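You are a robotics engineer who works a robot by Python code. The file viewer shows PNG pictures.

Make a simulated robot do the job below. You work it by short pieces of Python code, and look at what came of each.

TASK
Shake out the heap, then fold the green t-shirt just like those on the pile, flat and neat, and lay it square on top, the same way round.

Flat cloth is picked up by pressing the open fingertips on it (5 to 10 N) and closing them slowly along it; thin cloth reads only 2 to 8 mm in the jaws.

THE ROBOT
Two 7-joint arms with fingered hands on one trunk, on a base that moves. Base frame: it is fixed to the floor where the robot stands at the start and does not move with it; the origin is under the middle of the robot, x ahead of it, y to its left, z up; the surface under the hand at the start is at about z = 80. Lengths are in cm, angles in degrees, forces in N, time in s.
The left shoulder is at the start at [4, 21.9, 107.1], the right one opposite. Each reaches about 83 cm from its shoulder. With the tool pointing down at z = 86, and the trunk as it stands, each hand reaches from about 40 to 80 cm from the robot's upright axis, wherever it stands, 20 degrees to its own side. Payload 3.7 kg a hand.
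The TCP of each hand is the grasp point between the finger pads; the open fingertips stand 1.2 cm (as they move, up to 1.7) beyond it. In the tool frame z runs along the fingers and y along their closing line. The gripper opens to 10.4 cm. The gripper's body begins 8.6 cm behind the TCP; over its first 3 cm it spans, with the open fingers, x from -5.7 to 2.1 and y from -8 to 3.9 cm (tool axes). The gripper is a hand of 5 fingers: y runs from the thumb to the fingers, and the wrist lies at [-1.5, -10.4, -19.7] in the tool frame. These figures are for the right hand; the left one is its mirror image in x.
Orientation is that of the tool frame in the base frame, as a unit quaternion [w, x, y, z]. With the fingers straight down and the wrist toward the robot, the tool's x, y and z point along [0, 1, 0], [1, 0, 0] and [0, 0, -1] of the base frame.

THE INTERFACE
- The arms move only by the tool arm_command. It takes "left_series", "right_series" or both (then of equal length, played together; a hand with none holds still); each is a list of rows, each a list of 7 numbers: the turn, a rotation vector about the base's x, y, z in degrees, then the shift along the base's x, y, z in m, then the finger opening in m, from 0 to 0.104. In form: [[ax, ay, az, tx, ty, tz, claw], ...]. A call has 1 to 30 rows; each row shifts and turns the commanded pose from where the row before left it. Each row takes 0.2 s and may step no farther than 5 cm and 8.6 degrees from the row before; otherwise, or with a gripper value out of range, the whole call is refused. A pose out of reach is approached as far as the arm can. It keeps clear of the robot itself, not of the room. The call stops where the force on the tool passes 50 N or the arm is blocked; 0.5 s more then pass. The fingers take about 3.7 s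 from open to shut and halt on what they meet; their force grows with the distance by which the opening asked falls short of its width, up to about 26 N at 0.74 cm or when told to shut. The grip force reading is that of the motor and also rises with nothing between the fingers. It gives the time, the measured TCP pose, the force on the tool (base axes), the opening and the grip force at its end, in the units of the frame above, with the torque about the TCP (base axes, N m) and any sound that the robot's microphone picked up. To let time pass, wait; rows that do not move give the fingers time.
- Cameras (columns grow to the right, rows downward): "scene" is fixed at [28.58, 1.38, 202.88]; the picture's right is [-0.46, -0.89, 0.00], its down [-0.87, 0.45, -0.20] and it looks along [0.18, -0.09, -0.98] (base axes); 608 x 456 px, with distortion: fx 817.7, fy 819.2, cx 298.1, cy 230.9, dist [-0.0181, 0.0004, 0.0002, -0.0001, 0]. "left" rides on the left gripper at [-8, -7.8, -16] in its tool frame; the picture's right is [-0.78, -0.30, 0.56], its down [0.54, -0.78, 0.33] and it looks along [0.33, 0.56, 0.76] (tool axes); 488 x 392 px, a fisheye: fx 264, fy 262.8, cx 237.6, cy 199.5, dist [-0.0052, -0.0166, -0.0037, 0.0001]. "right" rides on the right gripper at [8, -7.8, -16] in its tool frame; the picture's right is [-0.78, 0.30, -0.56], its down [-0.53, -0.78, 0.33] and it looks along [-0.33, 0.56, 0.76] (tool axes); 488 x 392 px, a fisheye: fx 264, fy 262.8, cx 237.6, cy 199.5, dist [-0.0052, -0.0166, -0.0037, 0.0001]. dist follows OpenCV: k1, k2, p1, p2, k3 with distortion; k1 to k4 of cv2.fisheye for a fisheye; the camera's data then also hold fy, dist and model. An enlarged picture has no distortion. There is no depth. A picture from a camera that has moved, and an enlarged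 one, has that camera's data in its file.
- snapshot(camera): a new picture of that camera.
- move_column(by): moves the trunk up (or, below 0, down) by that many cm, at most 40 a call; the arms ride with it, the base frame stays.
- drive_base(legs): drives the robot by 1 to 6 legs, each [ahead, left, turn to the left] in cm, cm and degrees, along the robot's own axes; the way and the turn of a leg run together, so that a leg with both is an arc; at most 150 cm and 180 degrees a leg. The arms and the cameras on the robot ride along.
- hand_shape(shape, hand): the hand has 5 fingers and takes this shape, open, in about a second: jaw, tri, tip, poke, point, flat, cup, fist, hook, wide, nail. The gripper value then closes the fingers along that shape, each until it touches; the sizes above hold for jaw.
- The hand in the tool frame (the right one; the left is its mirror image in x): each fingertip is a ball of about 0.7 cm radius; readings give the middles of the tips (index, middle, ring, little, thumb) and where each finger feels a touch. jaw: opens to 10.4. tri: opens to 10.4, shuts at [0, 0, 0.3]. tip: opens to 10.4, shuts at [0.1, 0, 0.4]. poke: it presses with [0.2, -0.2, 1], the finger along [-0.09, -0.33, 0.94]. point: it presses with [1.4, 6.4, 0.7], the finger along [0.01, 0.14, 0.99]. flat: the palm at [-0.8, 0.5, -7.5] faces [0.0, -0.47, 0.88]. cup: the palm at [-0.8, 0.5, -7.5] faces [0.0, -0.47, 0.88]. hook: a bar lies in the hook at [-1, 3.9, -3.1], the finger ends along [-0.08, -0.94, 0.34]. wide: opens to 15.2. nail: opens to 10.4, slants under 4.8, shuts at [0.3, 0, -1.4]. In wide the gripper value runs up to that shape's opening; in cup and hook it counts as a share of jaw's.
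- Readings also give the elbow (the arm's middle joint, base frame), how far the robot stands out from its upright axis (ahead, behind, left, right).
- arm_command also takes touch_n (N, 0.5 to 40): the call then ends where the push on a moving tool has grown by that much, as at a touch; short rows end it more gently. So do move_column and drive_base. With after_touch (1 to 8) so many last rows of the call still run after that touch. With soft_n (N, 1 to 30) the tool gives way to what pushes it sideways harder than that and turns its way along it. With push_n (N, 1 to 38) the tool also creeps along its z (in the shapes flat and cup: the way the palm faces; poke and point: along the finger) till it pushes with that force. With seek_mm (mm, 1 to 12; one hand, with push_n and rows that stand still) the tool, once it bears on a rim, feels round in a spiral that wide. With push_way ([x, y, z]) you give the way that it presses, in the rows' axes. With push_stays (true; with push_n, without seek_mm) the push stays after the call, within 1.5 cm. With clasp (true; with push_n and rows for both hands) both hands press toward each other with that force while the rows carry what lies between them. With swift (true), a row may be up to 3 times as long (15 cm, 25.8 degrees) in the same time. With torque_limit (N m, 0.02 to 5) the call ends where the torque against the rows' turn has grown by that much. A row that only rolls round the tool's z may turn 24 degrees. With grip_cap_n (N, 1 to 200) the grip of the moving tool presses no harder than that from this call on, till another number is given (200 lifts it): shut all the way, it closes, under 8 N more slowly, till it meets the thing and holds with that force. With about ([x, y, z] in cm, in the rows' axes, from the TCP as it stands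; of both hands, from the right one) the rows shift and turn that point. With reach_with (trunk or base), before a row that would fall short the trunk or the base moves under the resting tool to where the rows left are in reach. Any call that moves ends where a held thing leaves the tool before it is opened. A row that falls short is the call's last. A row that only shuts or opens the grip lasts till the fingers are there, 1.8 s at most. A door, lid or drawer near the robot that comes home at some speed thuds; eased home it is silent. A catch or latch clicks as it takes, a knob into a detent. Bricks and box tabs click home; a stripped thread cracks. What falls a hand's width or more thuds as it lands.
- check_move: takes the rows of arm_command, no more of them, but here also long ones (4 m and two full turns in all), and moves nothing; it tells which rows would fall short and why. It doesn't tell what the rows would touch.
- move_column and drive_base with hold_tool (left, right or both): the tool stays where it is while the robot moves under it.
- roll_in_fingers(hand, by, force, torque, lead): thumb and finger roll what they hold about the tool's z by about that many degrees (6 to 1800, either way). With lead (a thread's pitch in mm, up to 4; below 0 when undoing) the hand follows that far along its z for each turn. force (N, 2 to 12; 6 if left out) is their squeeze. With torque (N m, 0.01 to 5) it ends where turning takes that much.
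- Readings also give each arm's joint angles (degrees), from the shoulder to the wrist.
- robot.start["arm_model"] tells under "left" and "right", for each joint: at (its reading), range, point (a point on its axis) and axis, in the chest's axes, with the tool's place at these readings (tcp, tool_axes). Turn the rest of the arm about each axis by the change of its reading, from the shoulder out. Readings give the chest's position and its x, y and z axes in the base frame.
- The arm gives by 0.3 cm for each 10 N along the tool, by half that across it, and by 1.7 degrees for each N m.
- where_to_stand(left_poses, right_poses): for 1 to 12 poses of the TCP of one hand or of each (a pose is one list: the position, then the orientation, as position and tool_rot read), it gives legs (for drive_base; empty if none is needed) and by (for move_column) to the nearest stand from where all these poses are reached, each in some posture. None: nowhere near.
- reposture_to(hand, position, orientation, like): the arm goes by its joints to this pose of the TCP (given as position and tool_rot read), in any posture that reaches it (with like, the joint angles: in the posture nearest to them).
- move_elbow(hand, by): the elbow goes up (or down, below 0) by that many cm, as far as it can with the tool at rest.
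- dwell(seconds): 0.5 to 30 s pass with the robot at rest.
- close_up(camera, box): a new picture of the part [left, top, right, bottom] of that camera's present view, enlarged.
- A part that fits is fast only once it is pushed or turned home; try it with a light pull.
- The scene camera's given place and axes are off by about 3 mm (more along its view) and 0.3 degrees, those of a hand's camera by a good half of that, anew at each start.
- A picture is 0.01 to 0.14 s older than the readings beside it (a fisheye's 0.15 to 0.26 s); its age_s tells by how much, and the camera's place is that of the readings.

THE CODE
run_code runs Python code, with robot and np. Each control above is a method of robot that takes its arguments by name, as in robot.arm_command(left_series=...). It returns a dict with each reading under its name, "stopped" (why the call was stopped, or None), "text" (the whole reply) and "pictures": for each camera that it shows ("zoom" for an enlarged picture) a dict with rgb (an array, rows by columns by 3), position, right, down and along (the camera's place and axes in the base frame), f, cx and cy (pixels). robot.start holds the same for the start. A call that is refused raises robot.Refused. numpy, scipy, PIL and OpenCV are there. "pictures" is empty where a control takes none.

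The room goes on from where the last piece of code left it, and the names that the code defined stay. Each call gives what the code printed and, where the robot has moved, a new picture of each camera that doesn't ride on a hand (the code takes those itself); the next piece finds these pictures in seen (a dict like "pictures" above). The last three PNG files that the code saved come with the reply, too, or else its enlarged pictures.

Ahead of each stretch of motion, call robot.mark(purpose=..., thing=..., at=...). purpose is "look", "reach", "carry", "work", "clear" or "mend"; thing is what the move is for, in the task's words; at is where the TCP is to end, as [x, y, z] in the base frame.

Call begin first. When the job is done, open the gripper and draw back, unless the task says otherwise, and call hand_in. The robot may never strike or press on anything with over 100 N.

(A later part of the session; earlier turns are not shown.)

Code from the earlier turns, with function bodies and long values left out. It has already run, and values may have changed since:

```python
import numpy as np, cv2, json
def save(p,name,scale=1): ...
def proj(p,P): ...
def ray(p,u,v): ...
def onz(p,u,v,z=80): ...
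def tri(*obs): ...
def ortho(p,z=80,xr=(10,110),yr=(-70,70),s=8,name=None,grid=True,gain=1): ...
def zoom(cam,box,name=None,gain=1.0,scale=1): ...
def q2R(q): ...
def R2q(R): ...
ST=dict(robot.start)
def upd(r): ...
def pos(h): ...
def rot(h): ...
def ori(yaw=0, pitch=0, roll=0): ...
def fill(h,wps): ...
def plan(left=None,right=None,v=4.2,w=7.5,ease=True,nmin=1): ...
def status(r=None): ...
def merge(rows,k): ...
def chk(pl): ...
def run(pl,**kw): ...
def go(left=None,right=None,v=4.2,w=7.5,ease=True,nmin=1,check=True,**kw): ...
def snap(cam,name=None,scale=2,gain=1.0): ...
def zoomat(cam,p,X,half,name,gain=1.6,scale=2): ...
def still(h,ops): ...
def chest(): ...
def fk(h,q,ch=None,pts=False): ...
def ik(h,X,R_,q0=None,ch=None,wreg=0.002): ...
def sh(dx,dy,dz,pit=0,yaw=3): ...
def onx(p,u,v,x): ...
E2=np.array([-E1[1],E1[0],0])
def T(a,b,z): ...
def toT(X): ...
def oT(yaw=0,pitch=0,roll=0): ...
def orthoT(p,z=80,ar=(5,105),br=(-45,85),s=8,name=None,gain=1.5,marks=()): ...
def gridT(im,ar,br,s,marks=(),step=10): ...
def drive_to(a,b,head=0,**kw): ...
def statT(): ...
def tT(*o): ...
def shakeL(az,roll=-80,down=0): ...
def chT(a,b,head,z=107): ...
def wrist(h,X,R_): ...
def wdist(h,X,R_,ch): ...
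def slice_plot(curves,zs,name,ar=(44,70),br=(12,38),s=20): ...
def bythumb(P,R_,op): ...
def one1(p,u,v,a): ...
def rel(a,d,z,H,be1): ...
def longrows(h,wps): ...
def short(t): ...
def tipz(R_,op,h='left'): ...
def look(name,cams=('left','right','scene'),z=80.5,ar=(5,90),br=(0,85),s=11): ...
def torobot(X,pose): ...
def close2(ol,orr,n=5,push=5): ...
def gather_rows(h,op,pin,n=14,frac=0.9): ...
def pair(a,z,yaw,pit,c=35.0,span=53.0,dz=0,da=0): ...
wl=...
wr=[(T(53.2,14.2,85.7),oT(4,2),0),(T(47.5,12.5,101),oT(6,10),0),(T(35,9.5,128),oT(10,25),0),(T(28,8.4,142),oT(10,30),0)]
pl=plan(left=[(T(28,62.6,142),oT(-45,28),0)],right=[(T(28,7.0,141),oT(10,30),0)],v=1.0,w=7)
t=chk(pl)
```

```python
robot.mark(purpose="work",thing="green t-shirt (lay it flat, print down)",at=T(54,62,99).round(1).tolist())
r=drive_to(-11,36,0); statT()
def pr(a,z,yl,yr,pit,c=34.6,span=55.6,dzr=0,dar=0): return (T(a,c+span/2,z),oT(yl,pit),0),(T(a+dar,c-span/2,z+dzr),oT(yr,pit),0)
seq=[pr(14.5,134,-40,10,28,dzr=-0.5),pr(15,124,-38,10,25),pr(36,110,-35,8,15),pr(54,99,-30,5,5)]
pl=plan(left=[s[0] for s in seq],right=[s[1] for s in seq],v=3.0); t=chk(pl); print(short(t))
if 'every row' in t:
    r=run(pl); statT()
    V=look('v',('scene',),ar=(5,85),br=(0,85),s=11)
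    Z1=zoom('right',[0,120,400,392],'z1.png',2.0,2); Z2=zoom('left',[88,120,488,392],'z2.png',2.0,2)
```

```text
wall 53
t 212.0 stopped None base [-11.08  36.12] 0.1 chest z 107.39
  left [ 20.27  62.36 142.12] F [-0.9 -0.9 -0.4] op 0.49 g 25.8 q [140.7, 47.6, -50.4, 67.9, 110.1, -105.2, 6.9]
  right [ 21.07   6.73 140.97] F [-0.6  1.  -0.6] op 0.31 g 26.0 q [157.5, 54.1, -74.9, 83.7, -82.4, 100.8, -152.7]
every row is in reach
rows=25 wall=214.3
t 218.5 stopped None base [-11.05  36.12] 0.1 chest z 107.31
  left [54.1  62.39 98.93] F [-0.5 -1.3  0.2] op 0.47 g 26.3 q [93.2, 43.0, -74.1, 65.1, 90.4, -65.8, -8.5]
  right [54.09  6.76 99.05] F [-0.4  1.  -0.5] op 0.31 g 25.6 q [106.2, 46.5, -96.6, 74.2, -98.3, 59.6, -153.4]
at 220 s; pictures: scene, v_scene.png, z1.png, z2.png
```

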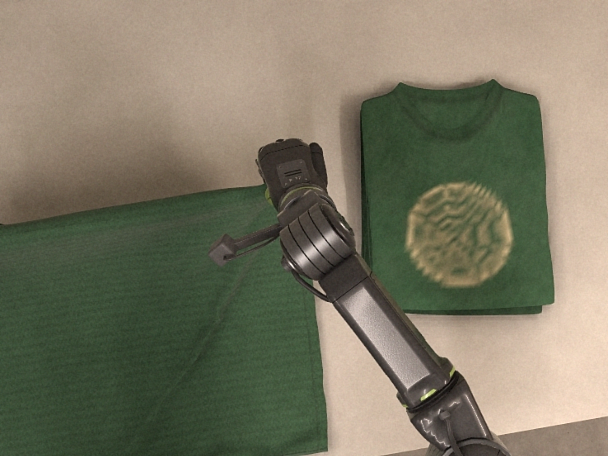

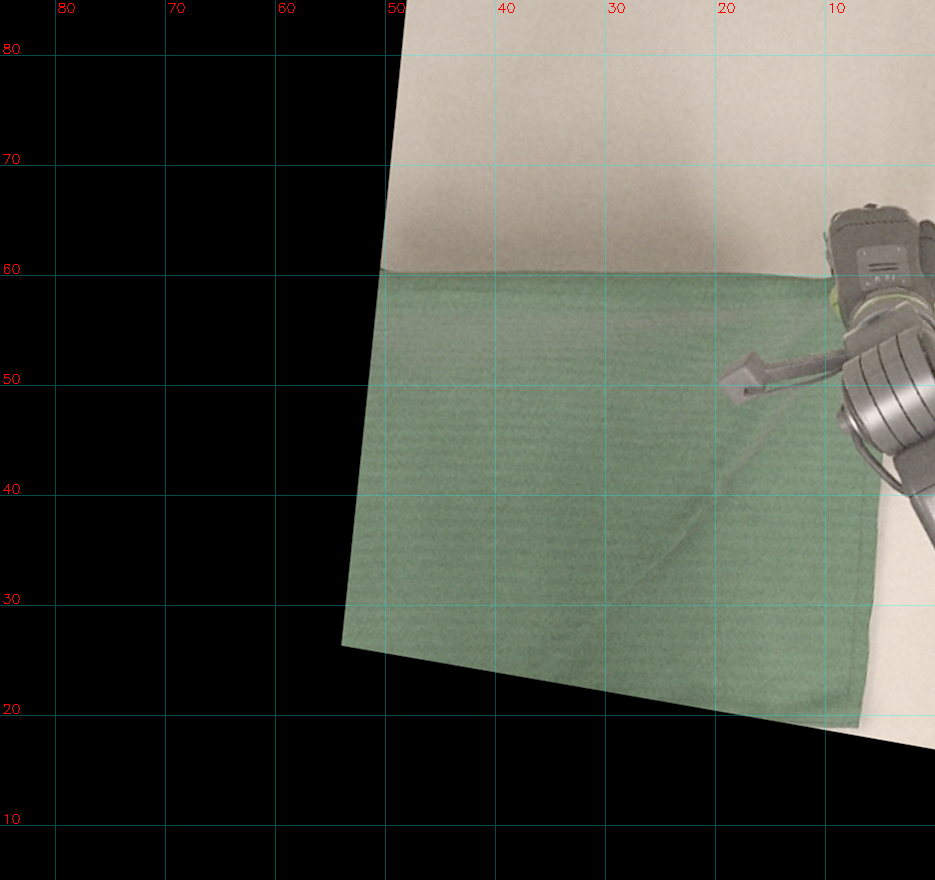

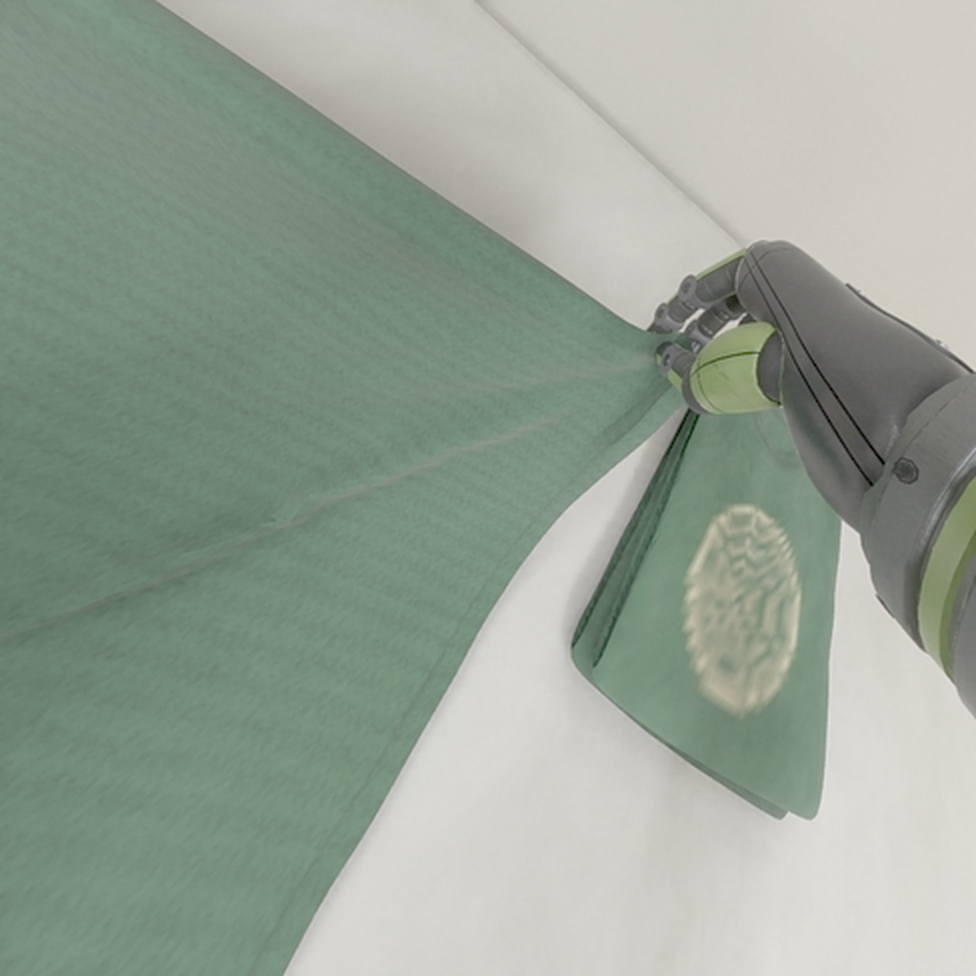

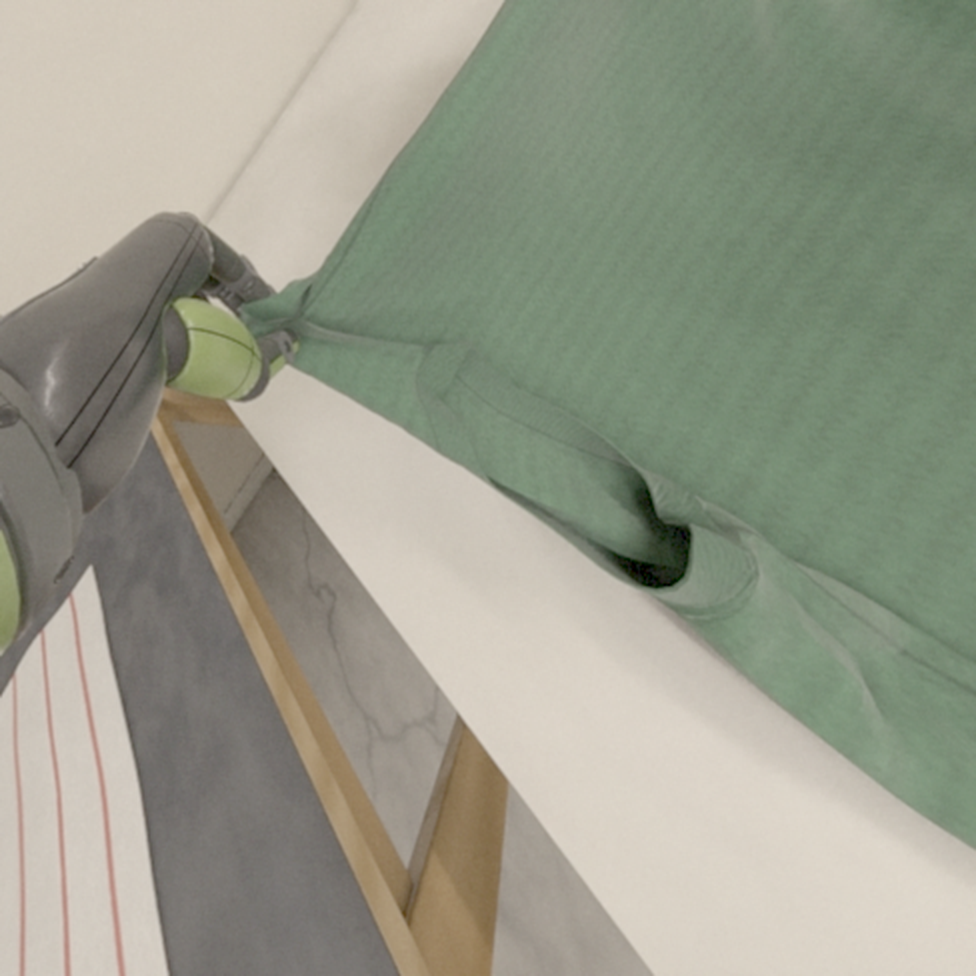

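```python
robot.mark(purpose="work",thing="green t-shirt (lay it flat, print down)",at=T(60.5,62.3,82.5).round(1).tolist())
steps=[(9,-1.5),(0,-8),(-2.5,-5),(0,-2),(0,0)]
pl={h:[[0,0,0,*map(float,T(a,0,z)/100),0.0] for a,z in steps] for h in('left','right')}
t=chk(pl); print(short(t))
if 'every row' in t:
    r=run(pl,swift=True); statT()
    V=look('v',('scene',),ar=(5,85),br=(0,85),s=11)
    Z1=zoom('right',[0,120,400,392],'z1.png',2.0,2); Z2=zoom('left',[88,60,488,392],'z2.png',2.0,2)
```

```text
left hand would fall short: row 1, 2 (row 1: the arm is stretched; short by 1.2 cm and 0.0 degrees; another posture of the arm reaches the last pose; with reach_with the robot looks for a place from which the rows are in reach)
right hand would fall short: row 1, 2 (row 1: joint 7 at its end (1 is at the shoulder); short by 0.9
at 220 s; pictures: scene
```

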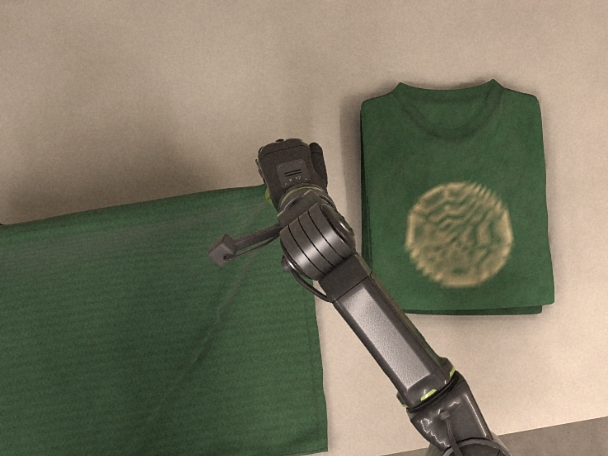

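```python
steps=[(9,-1.5,14),(0,-8,0),(-2.5,-5,-4),(0,-2,-3),(0,0,0)]
pl={h:[[*map(float,-E2*p),*map(float,T(a,0,z)/100),0.0] for a,z,p in steps] for h in('left','right')}
t=chk(pl); print(short(t))
if 'every row' in t:
    r=run(pl,swift=True); statT()
    V=look('v',('scene',),ar=(5,85),br=(0,85),s=11)
    Z1=zoom('right',[0,120,400,392],'z1.png',2.0,2); Z2=zoom('left',[88,60,488,392],'z2.png',2.0,2)
```

```text
every row is in reach
rows=5 wall=55.1
t 221.2 stopped None base [-11.07  36.12] 0.1 chest z 107.38
  left [60.63 62.31 82.52] F [-0.5 -1.   2.6] op 0.47 g 25.7 q [75.3, 34.3, -71.9, 48.9, 90.0, -42.8, -25.5]
  right [60.62  6.74 82.54] F [-0.7  0.2  0.6] op 0.31 g 26.4 q [87.3, 39.0, -100.8, 60.3, -109.0, 32.4, -149.6]
at 221 s; pictures: scene, v_scene.png, z1.png, z2.png
```

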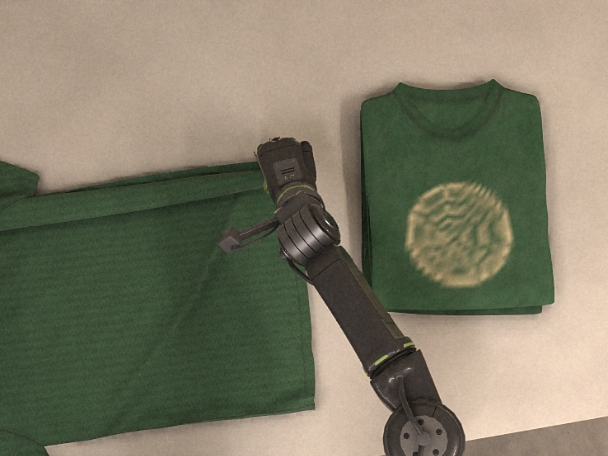

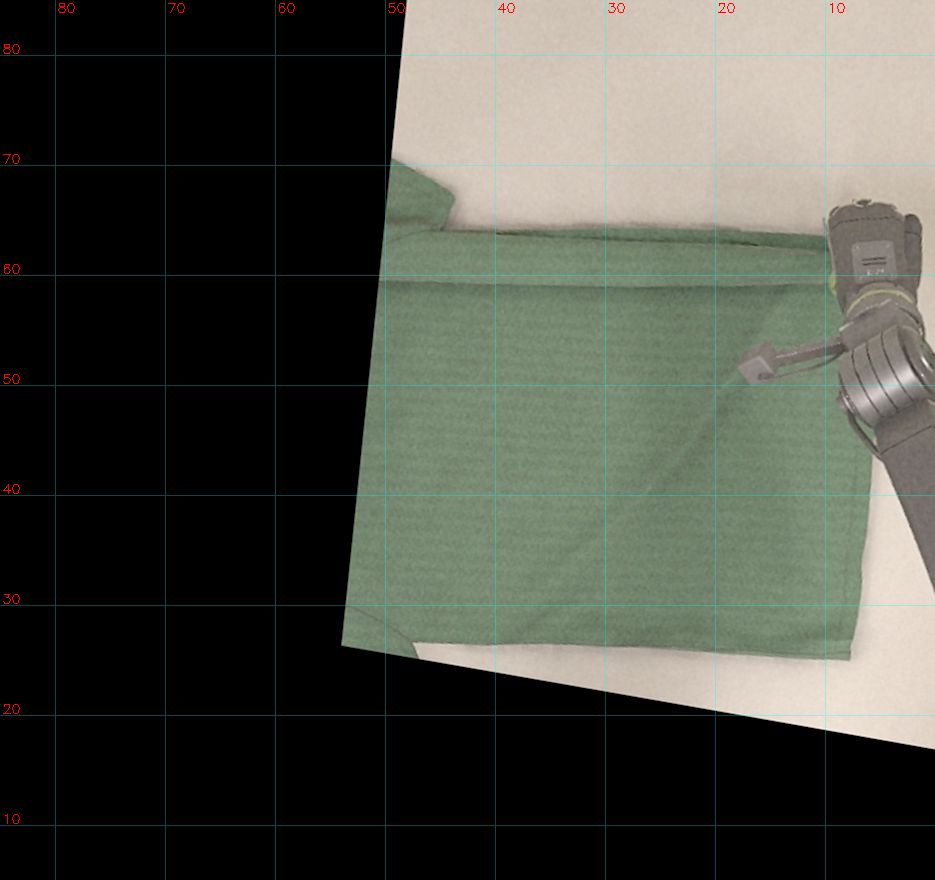

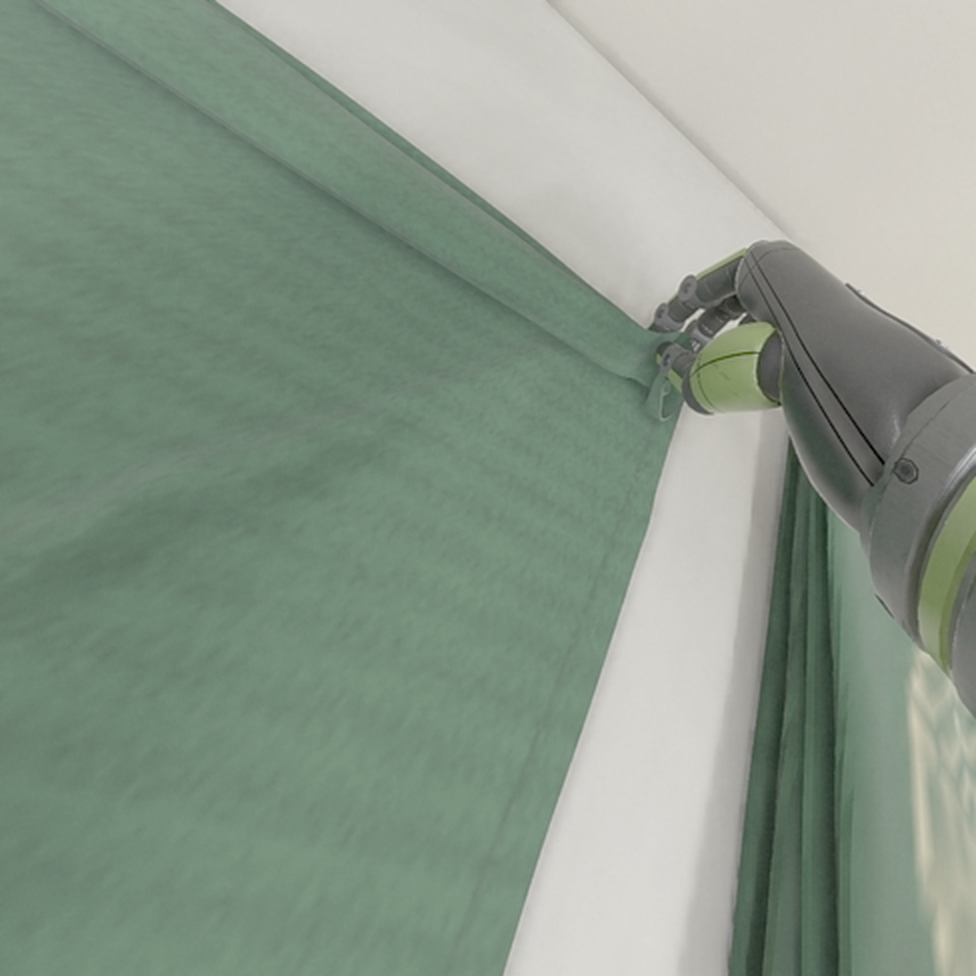

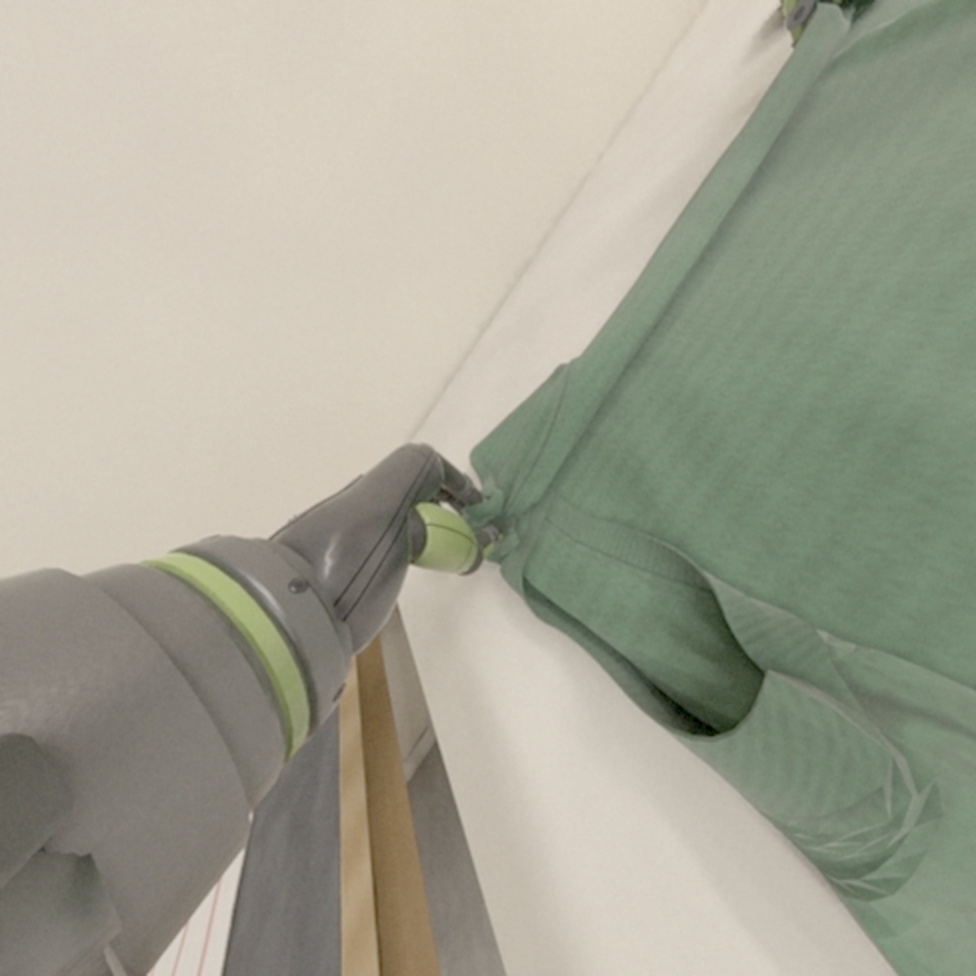

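```python
import time
statT()
```

```text
t 221.2 stopped None base [-11.07  36.12] 0.1 chest z 107.38
  left [60.63 62.31 82.52] F [-0.5 -1.   2.6] op 0.47 g 25.7 q [75.3, 34.3, -71.9, 48.9, 90.0, -42.8, -25.5]
  right [60.62  6.74 82.54] F [-0.7  0.2  0.6] op 0.31 g 26.4 q [87.3, 39.0, -100.8, 60.3, -109.0, 32.4, -149.6]
at 221 s; pictures: none, as the robot has not moved
```

```python
V=look('v',ar=(5,95),br=(-5,85),s=10)
```

```text
at 221 s; pictures: v_left.png, v_right.png, v_scene.png
```

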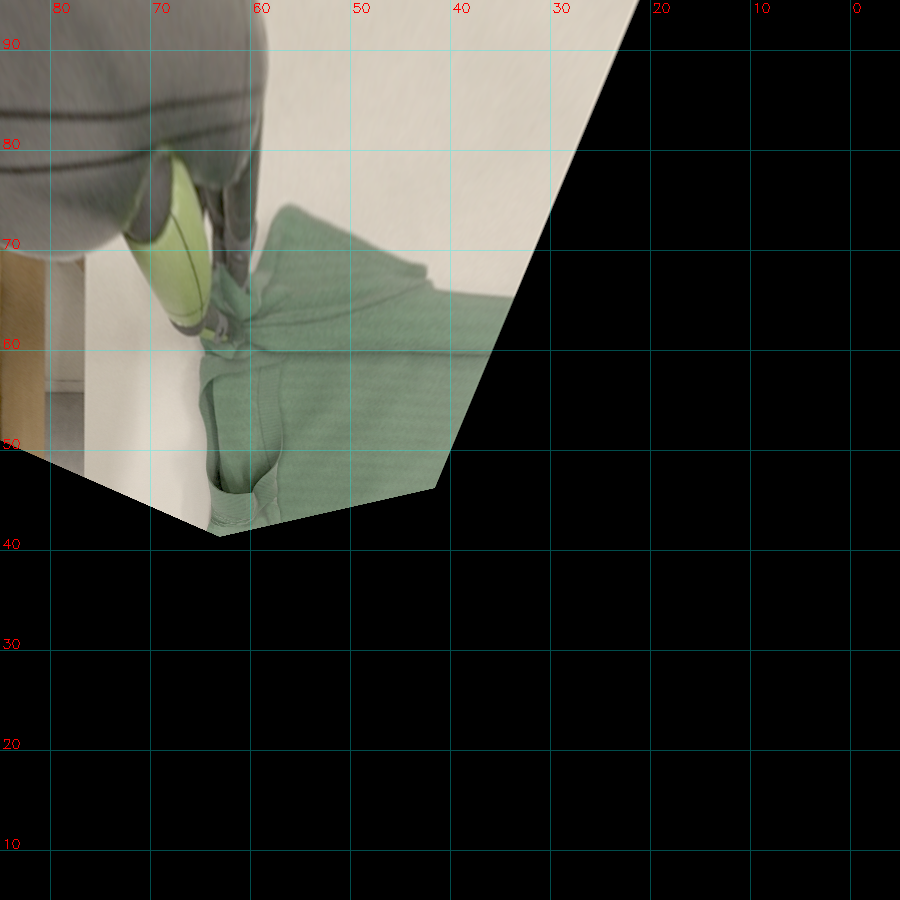

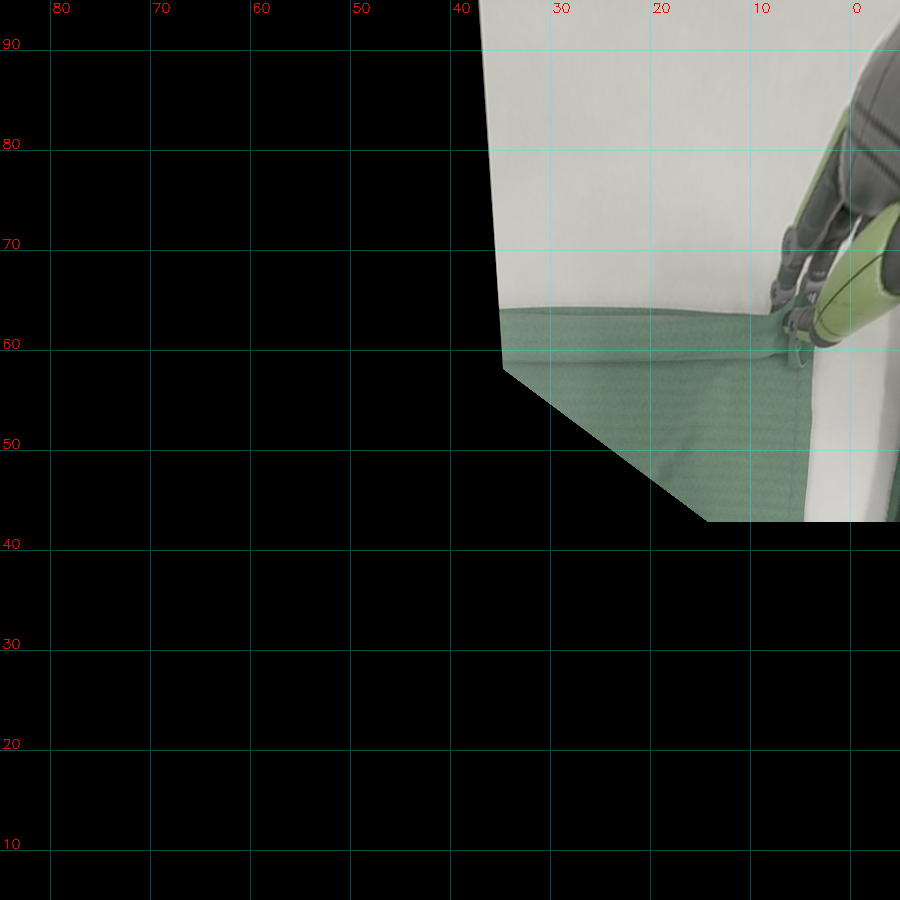

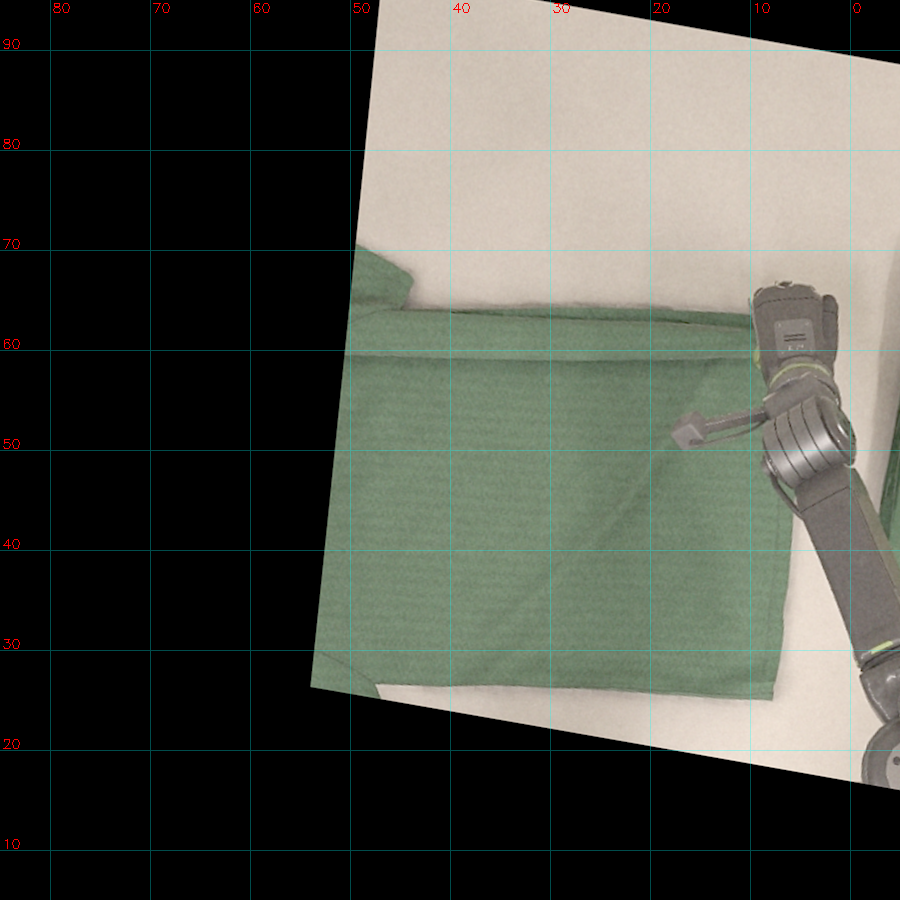

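```python
pl_=snap('left','l.png',gain=1.5)
pz=zoomat('left',pl_,T(55,60,81),90,'lz.png',gain=1.7)
ps=snap('scene','s.png')
```

```text
at 221 s; pictures: l.png, lz.png, s.png
```

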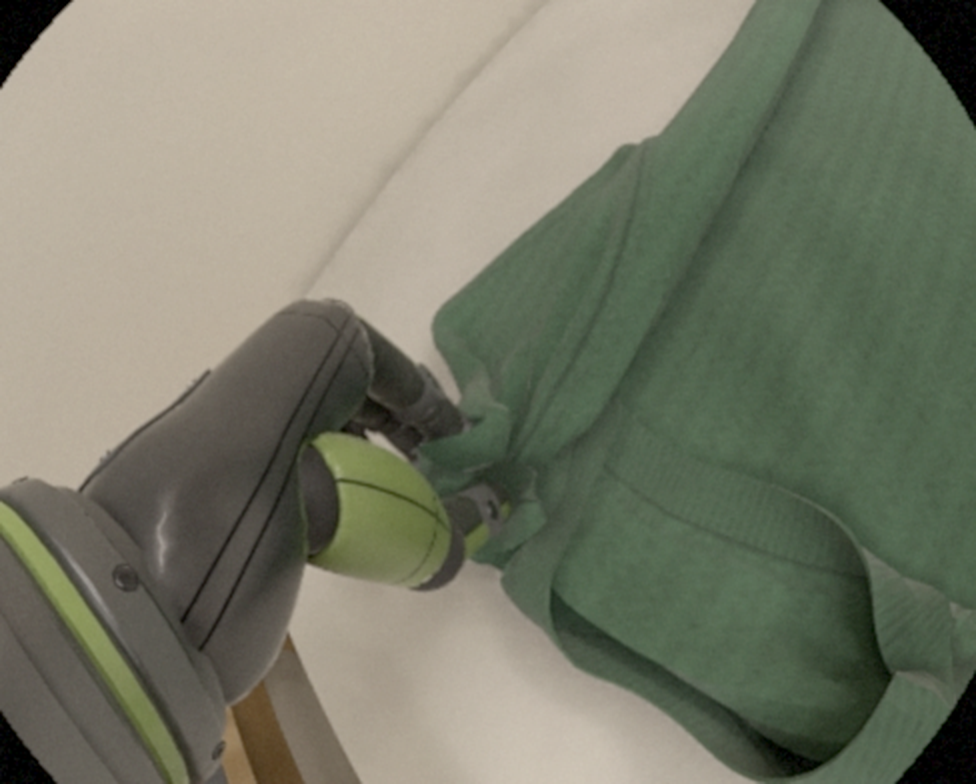

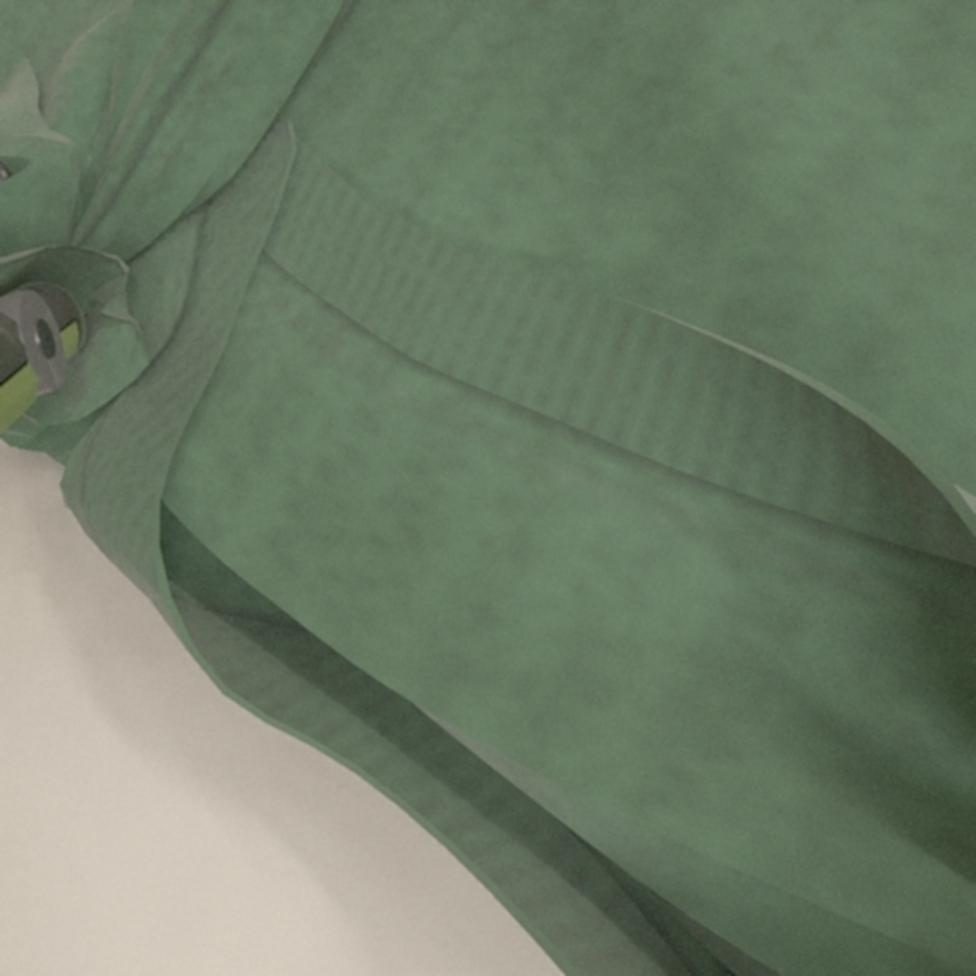

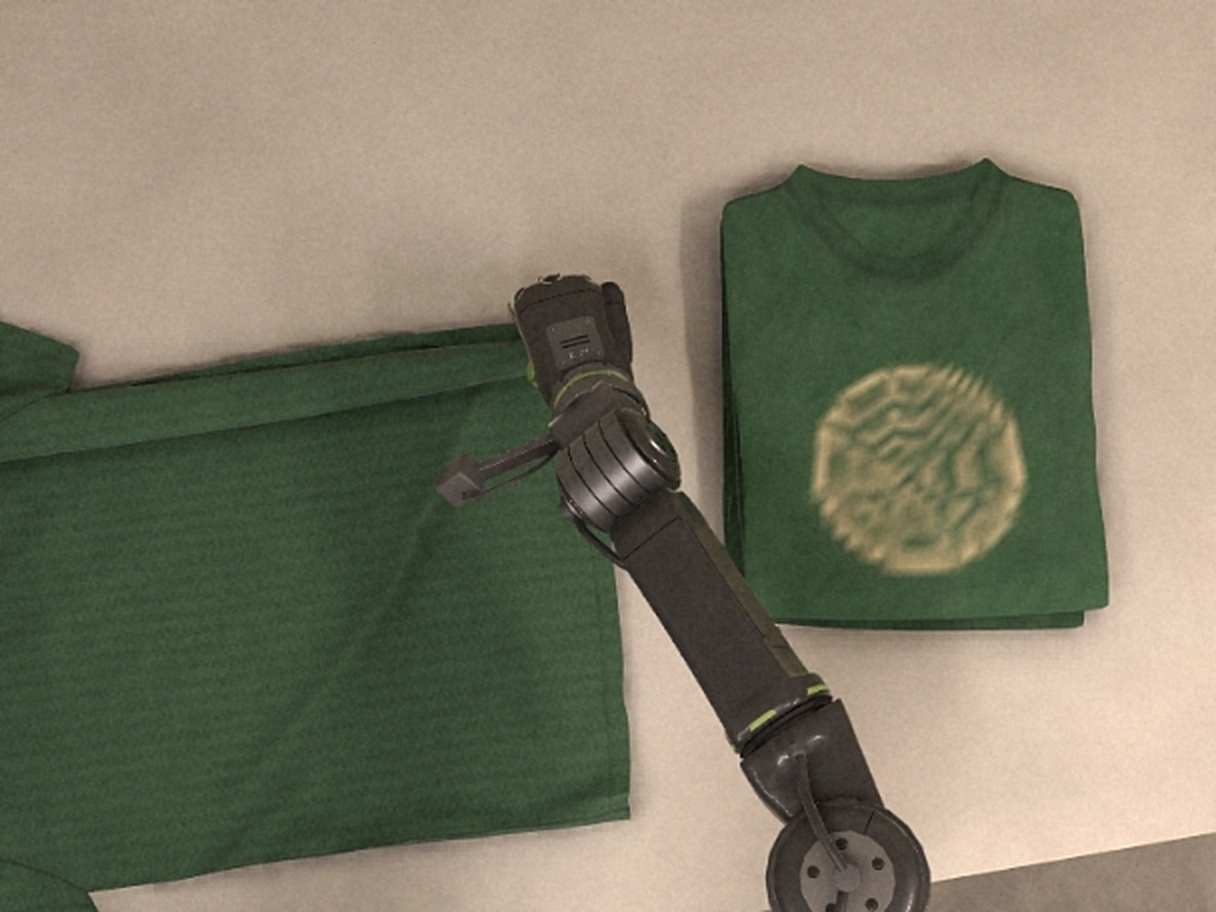

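```python
wp=[(T(60.6,62.3,82.9),rot('left'),2.6),(T(60,62.5,86),oT(-28,10),3.8),(T(48,63,96),oT(-25,0),5.0)]
print(robot.check_move(left_series=longrows('left',wp))['text'])
```

```text
every row is in reach
left fingertips at the last pose, as now bent (base frame): [[65.6, 44.8, 95.5], [66.1, 46.0, 95.5], [66.9, 47.5, 95.9], [68.0, 48.4, 97.2], [64.4, 45.9, 95.8]]
at 221 s; pictures: scene
```

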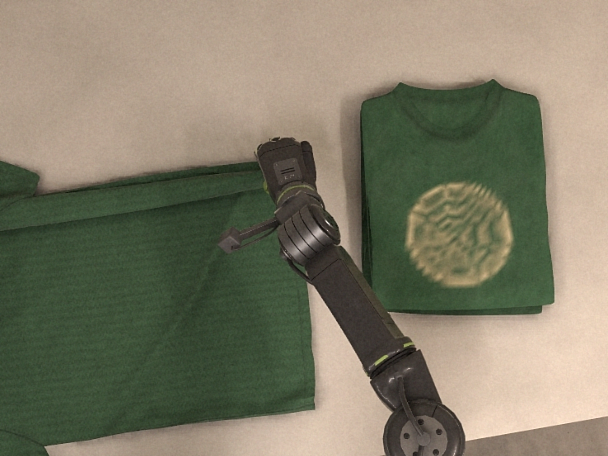

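```python
robot.mark(purpose='clear',thing='green t-shirt',at=T(60.6,62.3,83).round(1).tolist())
r=run({'left':[[0,0,0,0,0,0.001,o/100] for o in (1.1,1.7,2.3,2.9,3.4)]})
robot.mark(purpose='reach',thing='collar of the green t-shirt',at=T(46,62,94).round(1).tolist())
r=go(left=[(T(60,62.5,87),oT(-28,10),4.0),(T(46,62,94),oT(-25,0),5.0)],v=3.2)
statT()
pl_=snap('left','l.png',gain=1.5)
orthoT(pl_,z=81,ar=(10,90),br=(30,85),s=12,name='o.png',gain=1.8);
```

```text
rows=5 wall=54.5
rows=9 wall=128.3
t 225.9 stopped None base [-11.05  36.12] 0.1 chest z 107.4
  left [45.91 61.97 94.01] F [-0.4 -0.1  0.3] op 4.93 g 0.0 q [90.1, 55.6, -78.3, 91.9, 82.7, -65.2, 12.6]
  right [60.65  6.82 82.51] F [-0.7 -0.   0.1] op 0.31 g 25.6 q [87.2, 38.9, -100.8, 60.1, -109.0, 32.4, -149.7]
at 226 s; pictures: scene, l.png, o.png
```

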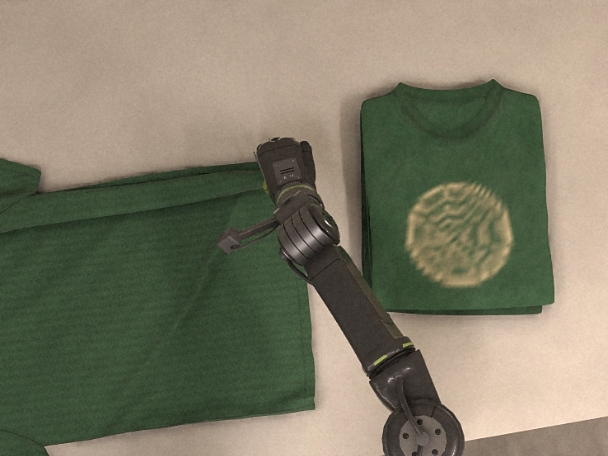

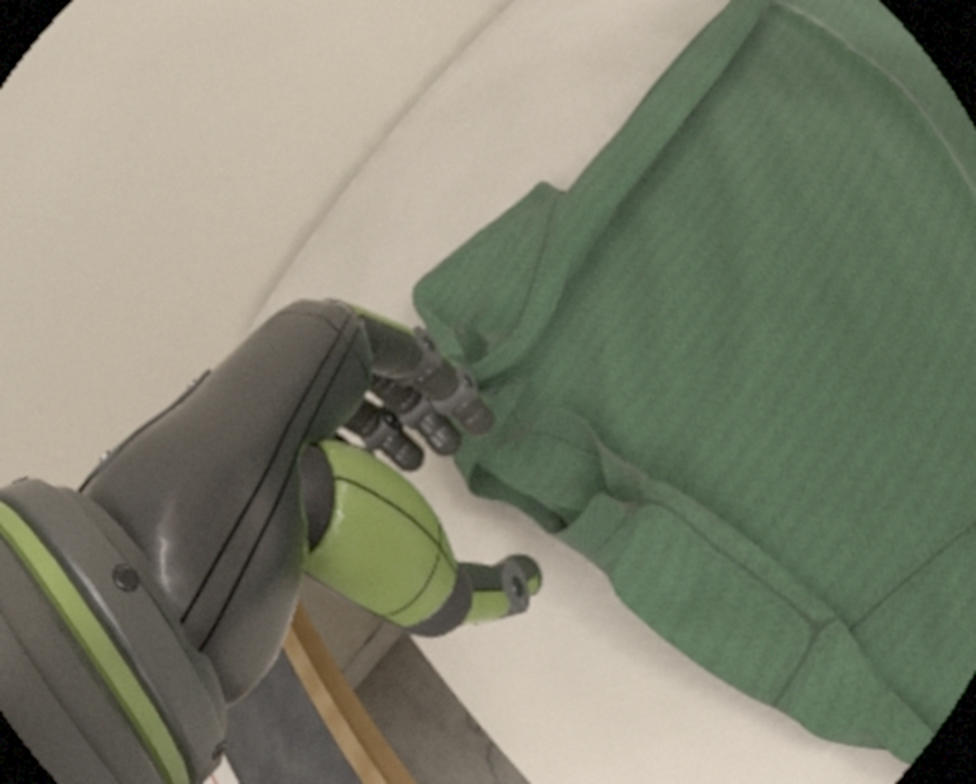

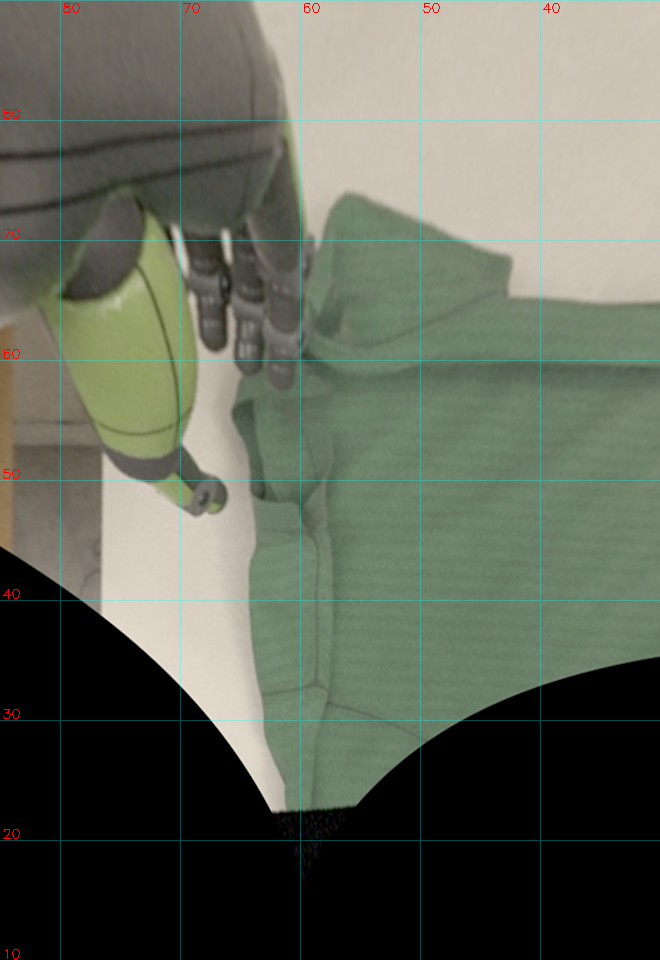

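```python
z1=zoomat('left',pl_,T(42,60,81),85,'z1.png',gain=1.7)
z2=zoomat('left',pl_,T(64,55,81),60,'z2.png',gain=1.7)
print(toT(np.array(pl_['position'])))
```

```text
[ 35.42  57.97 109.95]
at 226 s; pictures: z1.png, z2.png
```

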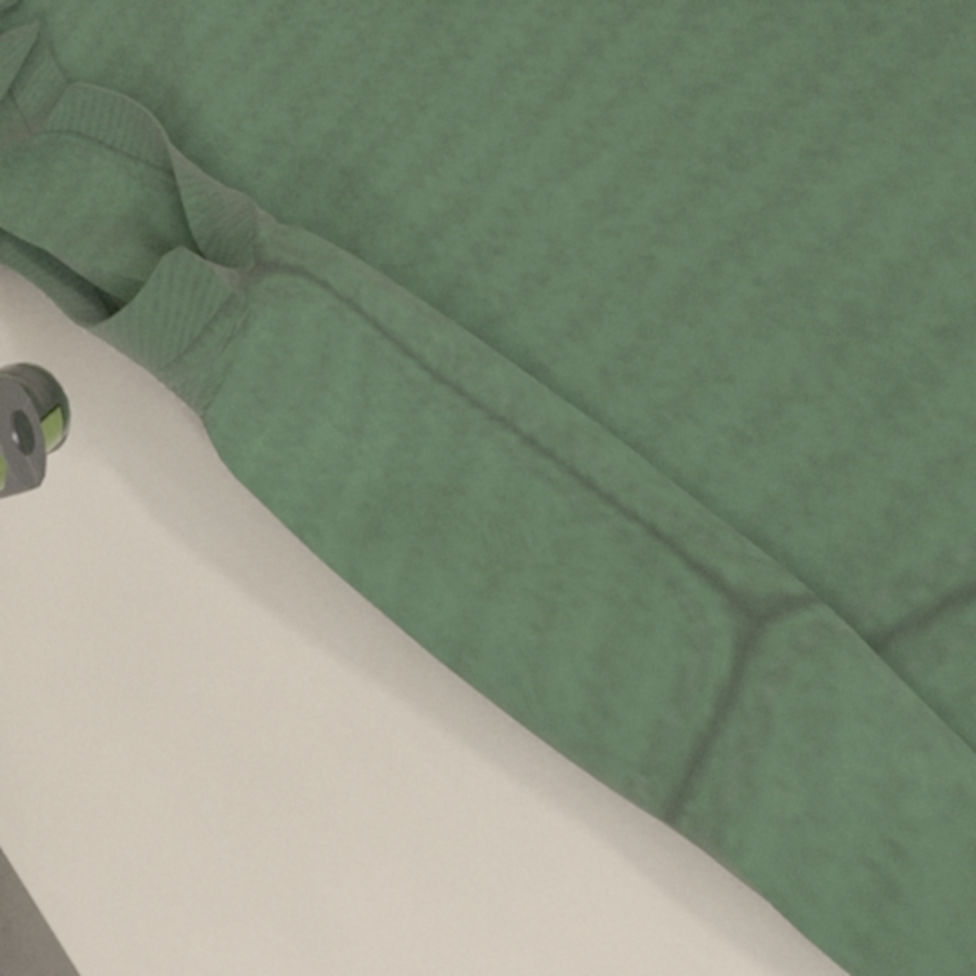

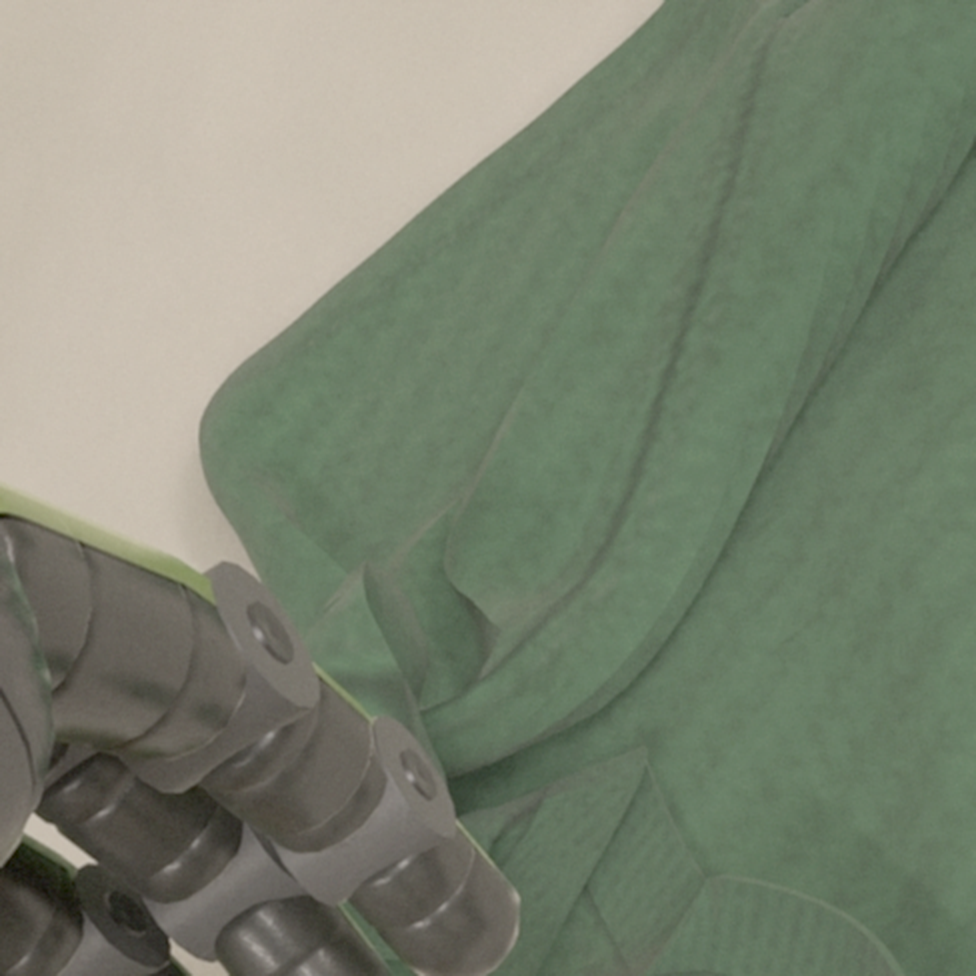

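```python
print([ (toT(np.array(t))-toT(pos('left'))).round(2).tolist() for t in ST['left_fingertips']])
wp=[(T(40,55,86),oT(-4,0),9.5),(T(38.8,53.5,81.7),oT(0,0),10.4),(T(39.2,62,81.7),oT(0,0),10.4),(T(39.6,71.5,81.8),oT(0,0),10.4),(T(44,68,92),oT(-15,0),8)]
print(robot.check_move(left_series=longrows('left',wp))['text'])
print(robot.start['arm_model']['left'].keys() if isinstance(robot.start['arm_model']['left'],dict) else '')
print([j['range'] for j in robot.start['arm_model']['left']['joints']] if 'joints' in robot.start['arm_model']['left'] else robot.start['arm_model']['left'])
```

```text
[[-47.45, -59.13, -93.62], [-45.79, -58.52, -93.6], [-44.23, -58.09, -94.03], [-42.88, -57.4, -95.22], [-44.87, -65.11, -93.66]]
every row is in reach
left fingertips at the last pose, as now bent (base frame): [[64.8, 49.4, 91.6], [65.7, 50.8, 91.6], [66.6, 52.2, 92.0], [67.7, 53.3, 93.2], [59.6, 53.4, 91.7]]
dict_keys(['at', 'range', 'point', 'axis', 'slides', 'tcp', 'tool_axes'])
{'at': [103.62, 46.1, -67.65, 101.77, 75.28, -97.56, 51.43], 'range': [[-66.0, 170.0], [-23.0, 147.0], [-147.0, 147.0], [2.0, 144.0], [-164.0, 164.0], [-115.0, 115.0], [-172.0, 172.0]], 'point': [[3.8, 15.08, 0.06], [3.8, 21.93, 0.06], [10.21, 28.79, 1.63], [26.28, 43.51, 6.33], [31.65, 37.4, 11.4], [39.78, 21.97, 21.01], [43.11, 21.94, 16.64]], 'axis': [[0.0, -1.0, 0.0001], [-0.2373, 0.0001, 0.9714], [-0.6735, -0.7206, -0.1644], [0.4856, -0.2637, -0.8334], [-0.4082, 0.7747, -0.483], [-0.6243, -0.6229, -0.4715], [-0.6066, 0.0061, 0.795]], 'slides': [False, False, False, False, False, False, False], 'tcp': [50.33, 20.34, 1.36], 'tool_axes': [[0.0043, 1.0, -0.0044], [1.0, -0.0042, 0.006], [0.006, -0.0045, -1.0]]}
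at 226 s; pictures: scene
```

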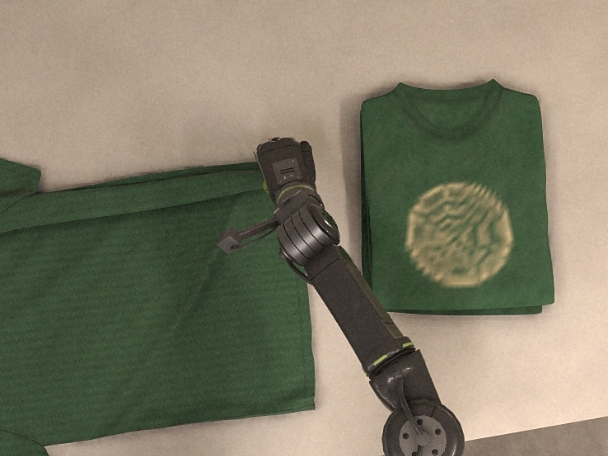

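```python
robot.mark(purpose='work',thing='shoulder edge of the green t-shirt',at=T(39.6,71.5,81.7).round(1).tolist())
r=go(left=[(T(40,54.5,86),oT(-5,0),9.0),(T(38.8,53.3,82.2),oT(0,0),10.4),(T(38.9,55,81.7),oT(0,0),10.4),(T(39.2,62,81.65),oT(0,0),10.4),(T(39.6,71.3,81.65),oT(0,0),10.4),(T(40.5,71.5,86),oT(-5,0),9.5),(T(47,66,94),oT(-25,0),7.5)],v=2.2,w=5)
statT()
pl_=snap('left','l.png',gain=1.5)
orthoT(pl_,z=81,ar=(10,90),br=(30,85),s=12,name='o.png',gain=1.8);
```

```text
rows=26 wall=198.2
t 231.6 stopped None base [-11.05  36.12] 0.1 chest z 107.32
  left [46.96 66.01 94.01] F [-0.7 -0.2  0. ] op 7.66 g 0.1 q [91.4, 57.2, -79.9, 85.6, 87.5, -64.5, 3.8]
  right [60.65  6.82 82.53] F [-0.4  0.1  0.6] op 0.31 g 25.7 q [87.3, 39.0, -100.8, 60.2, -108.9, 32.4, -149.7]
at 232 s; pictures: scene, l.png, o.png
```

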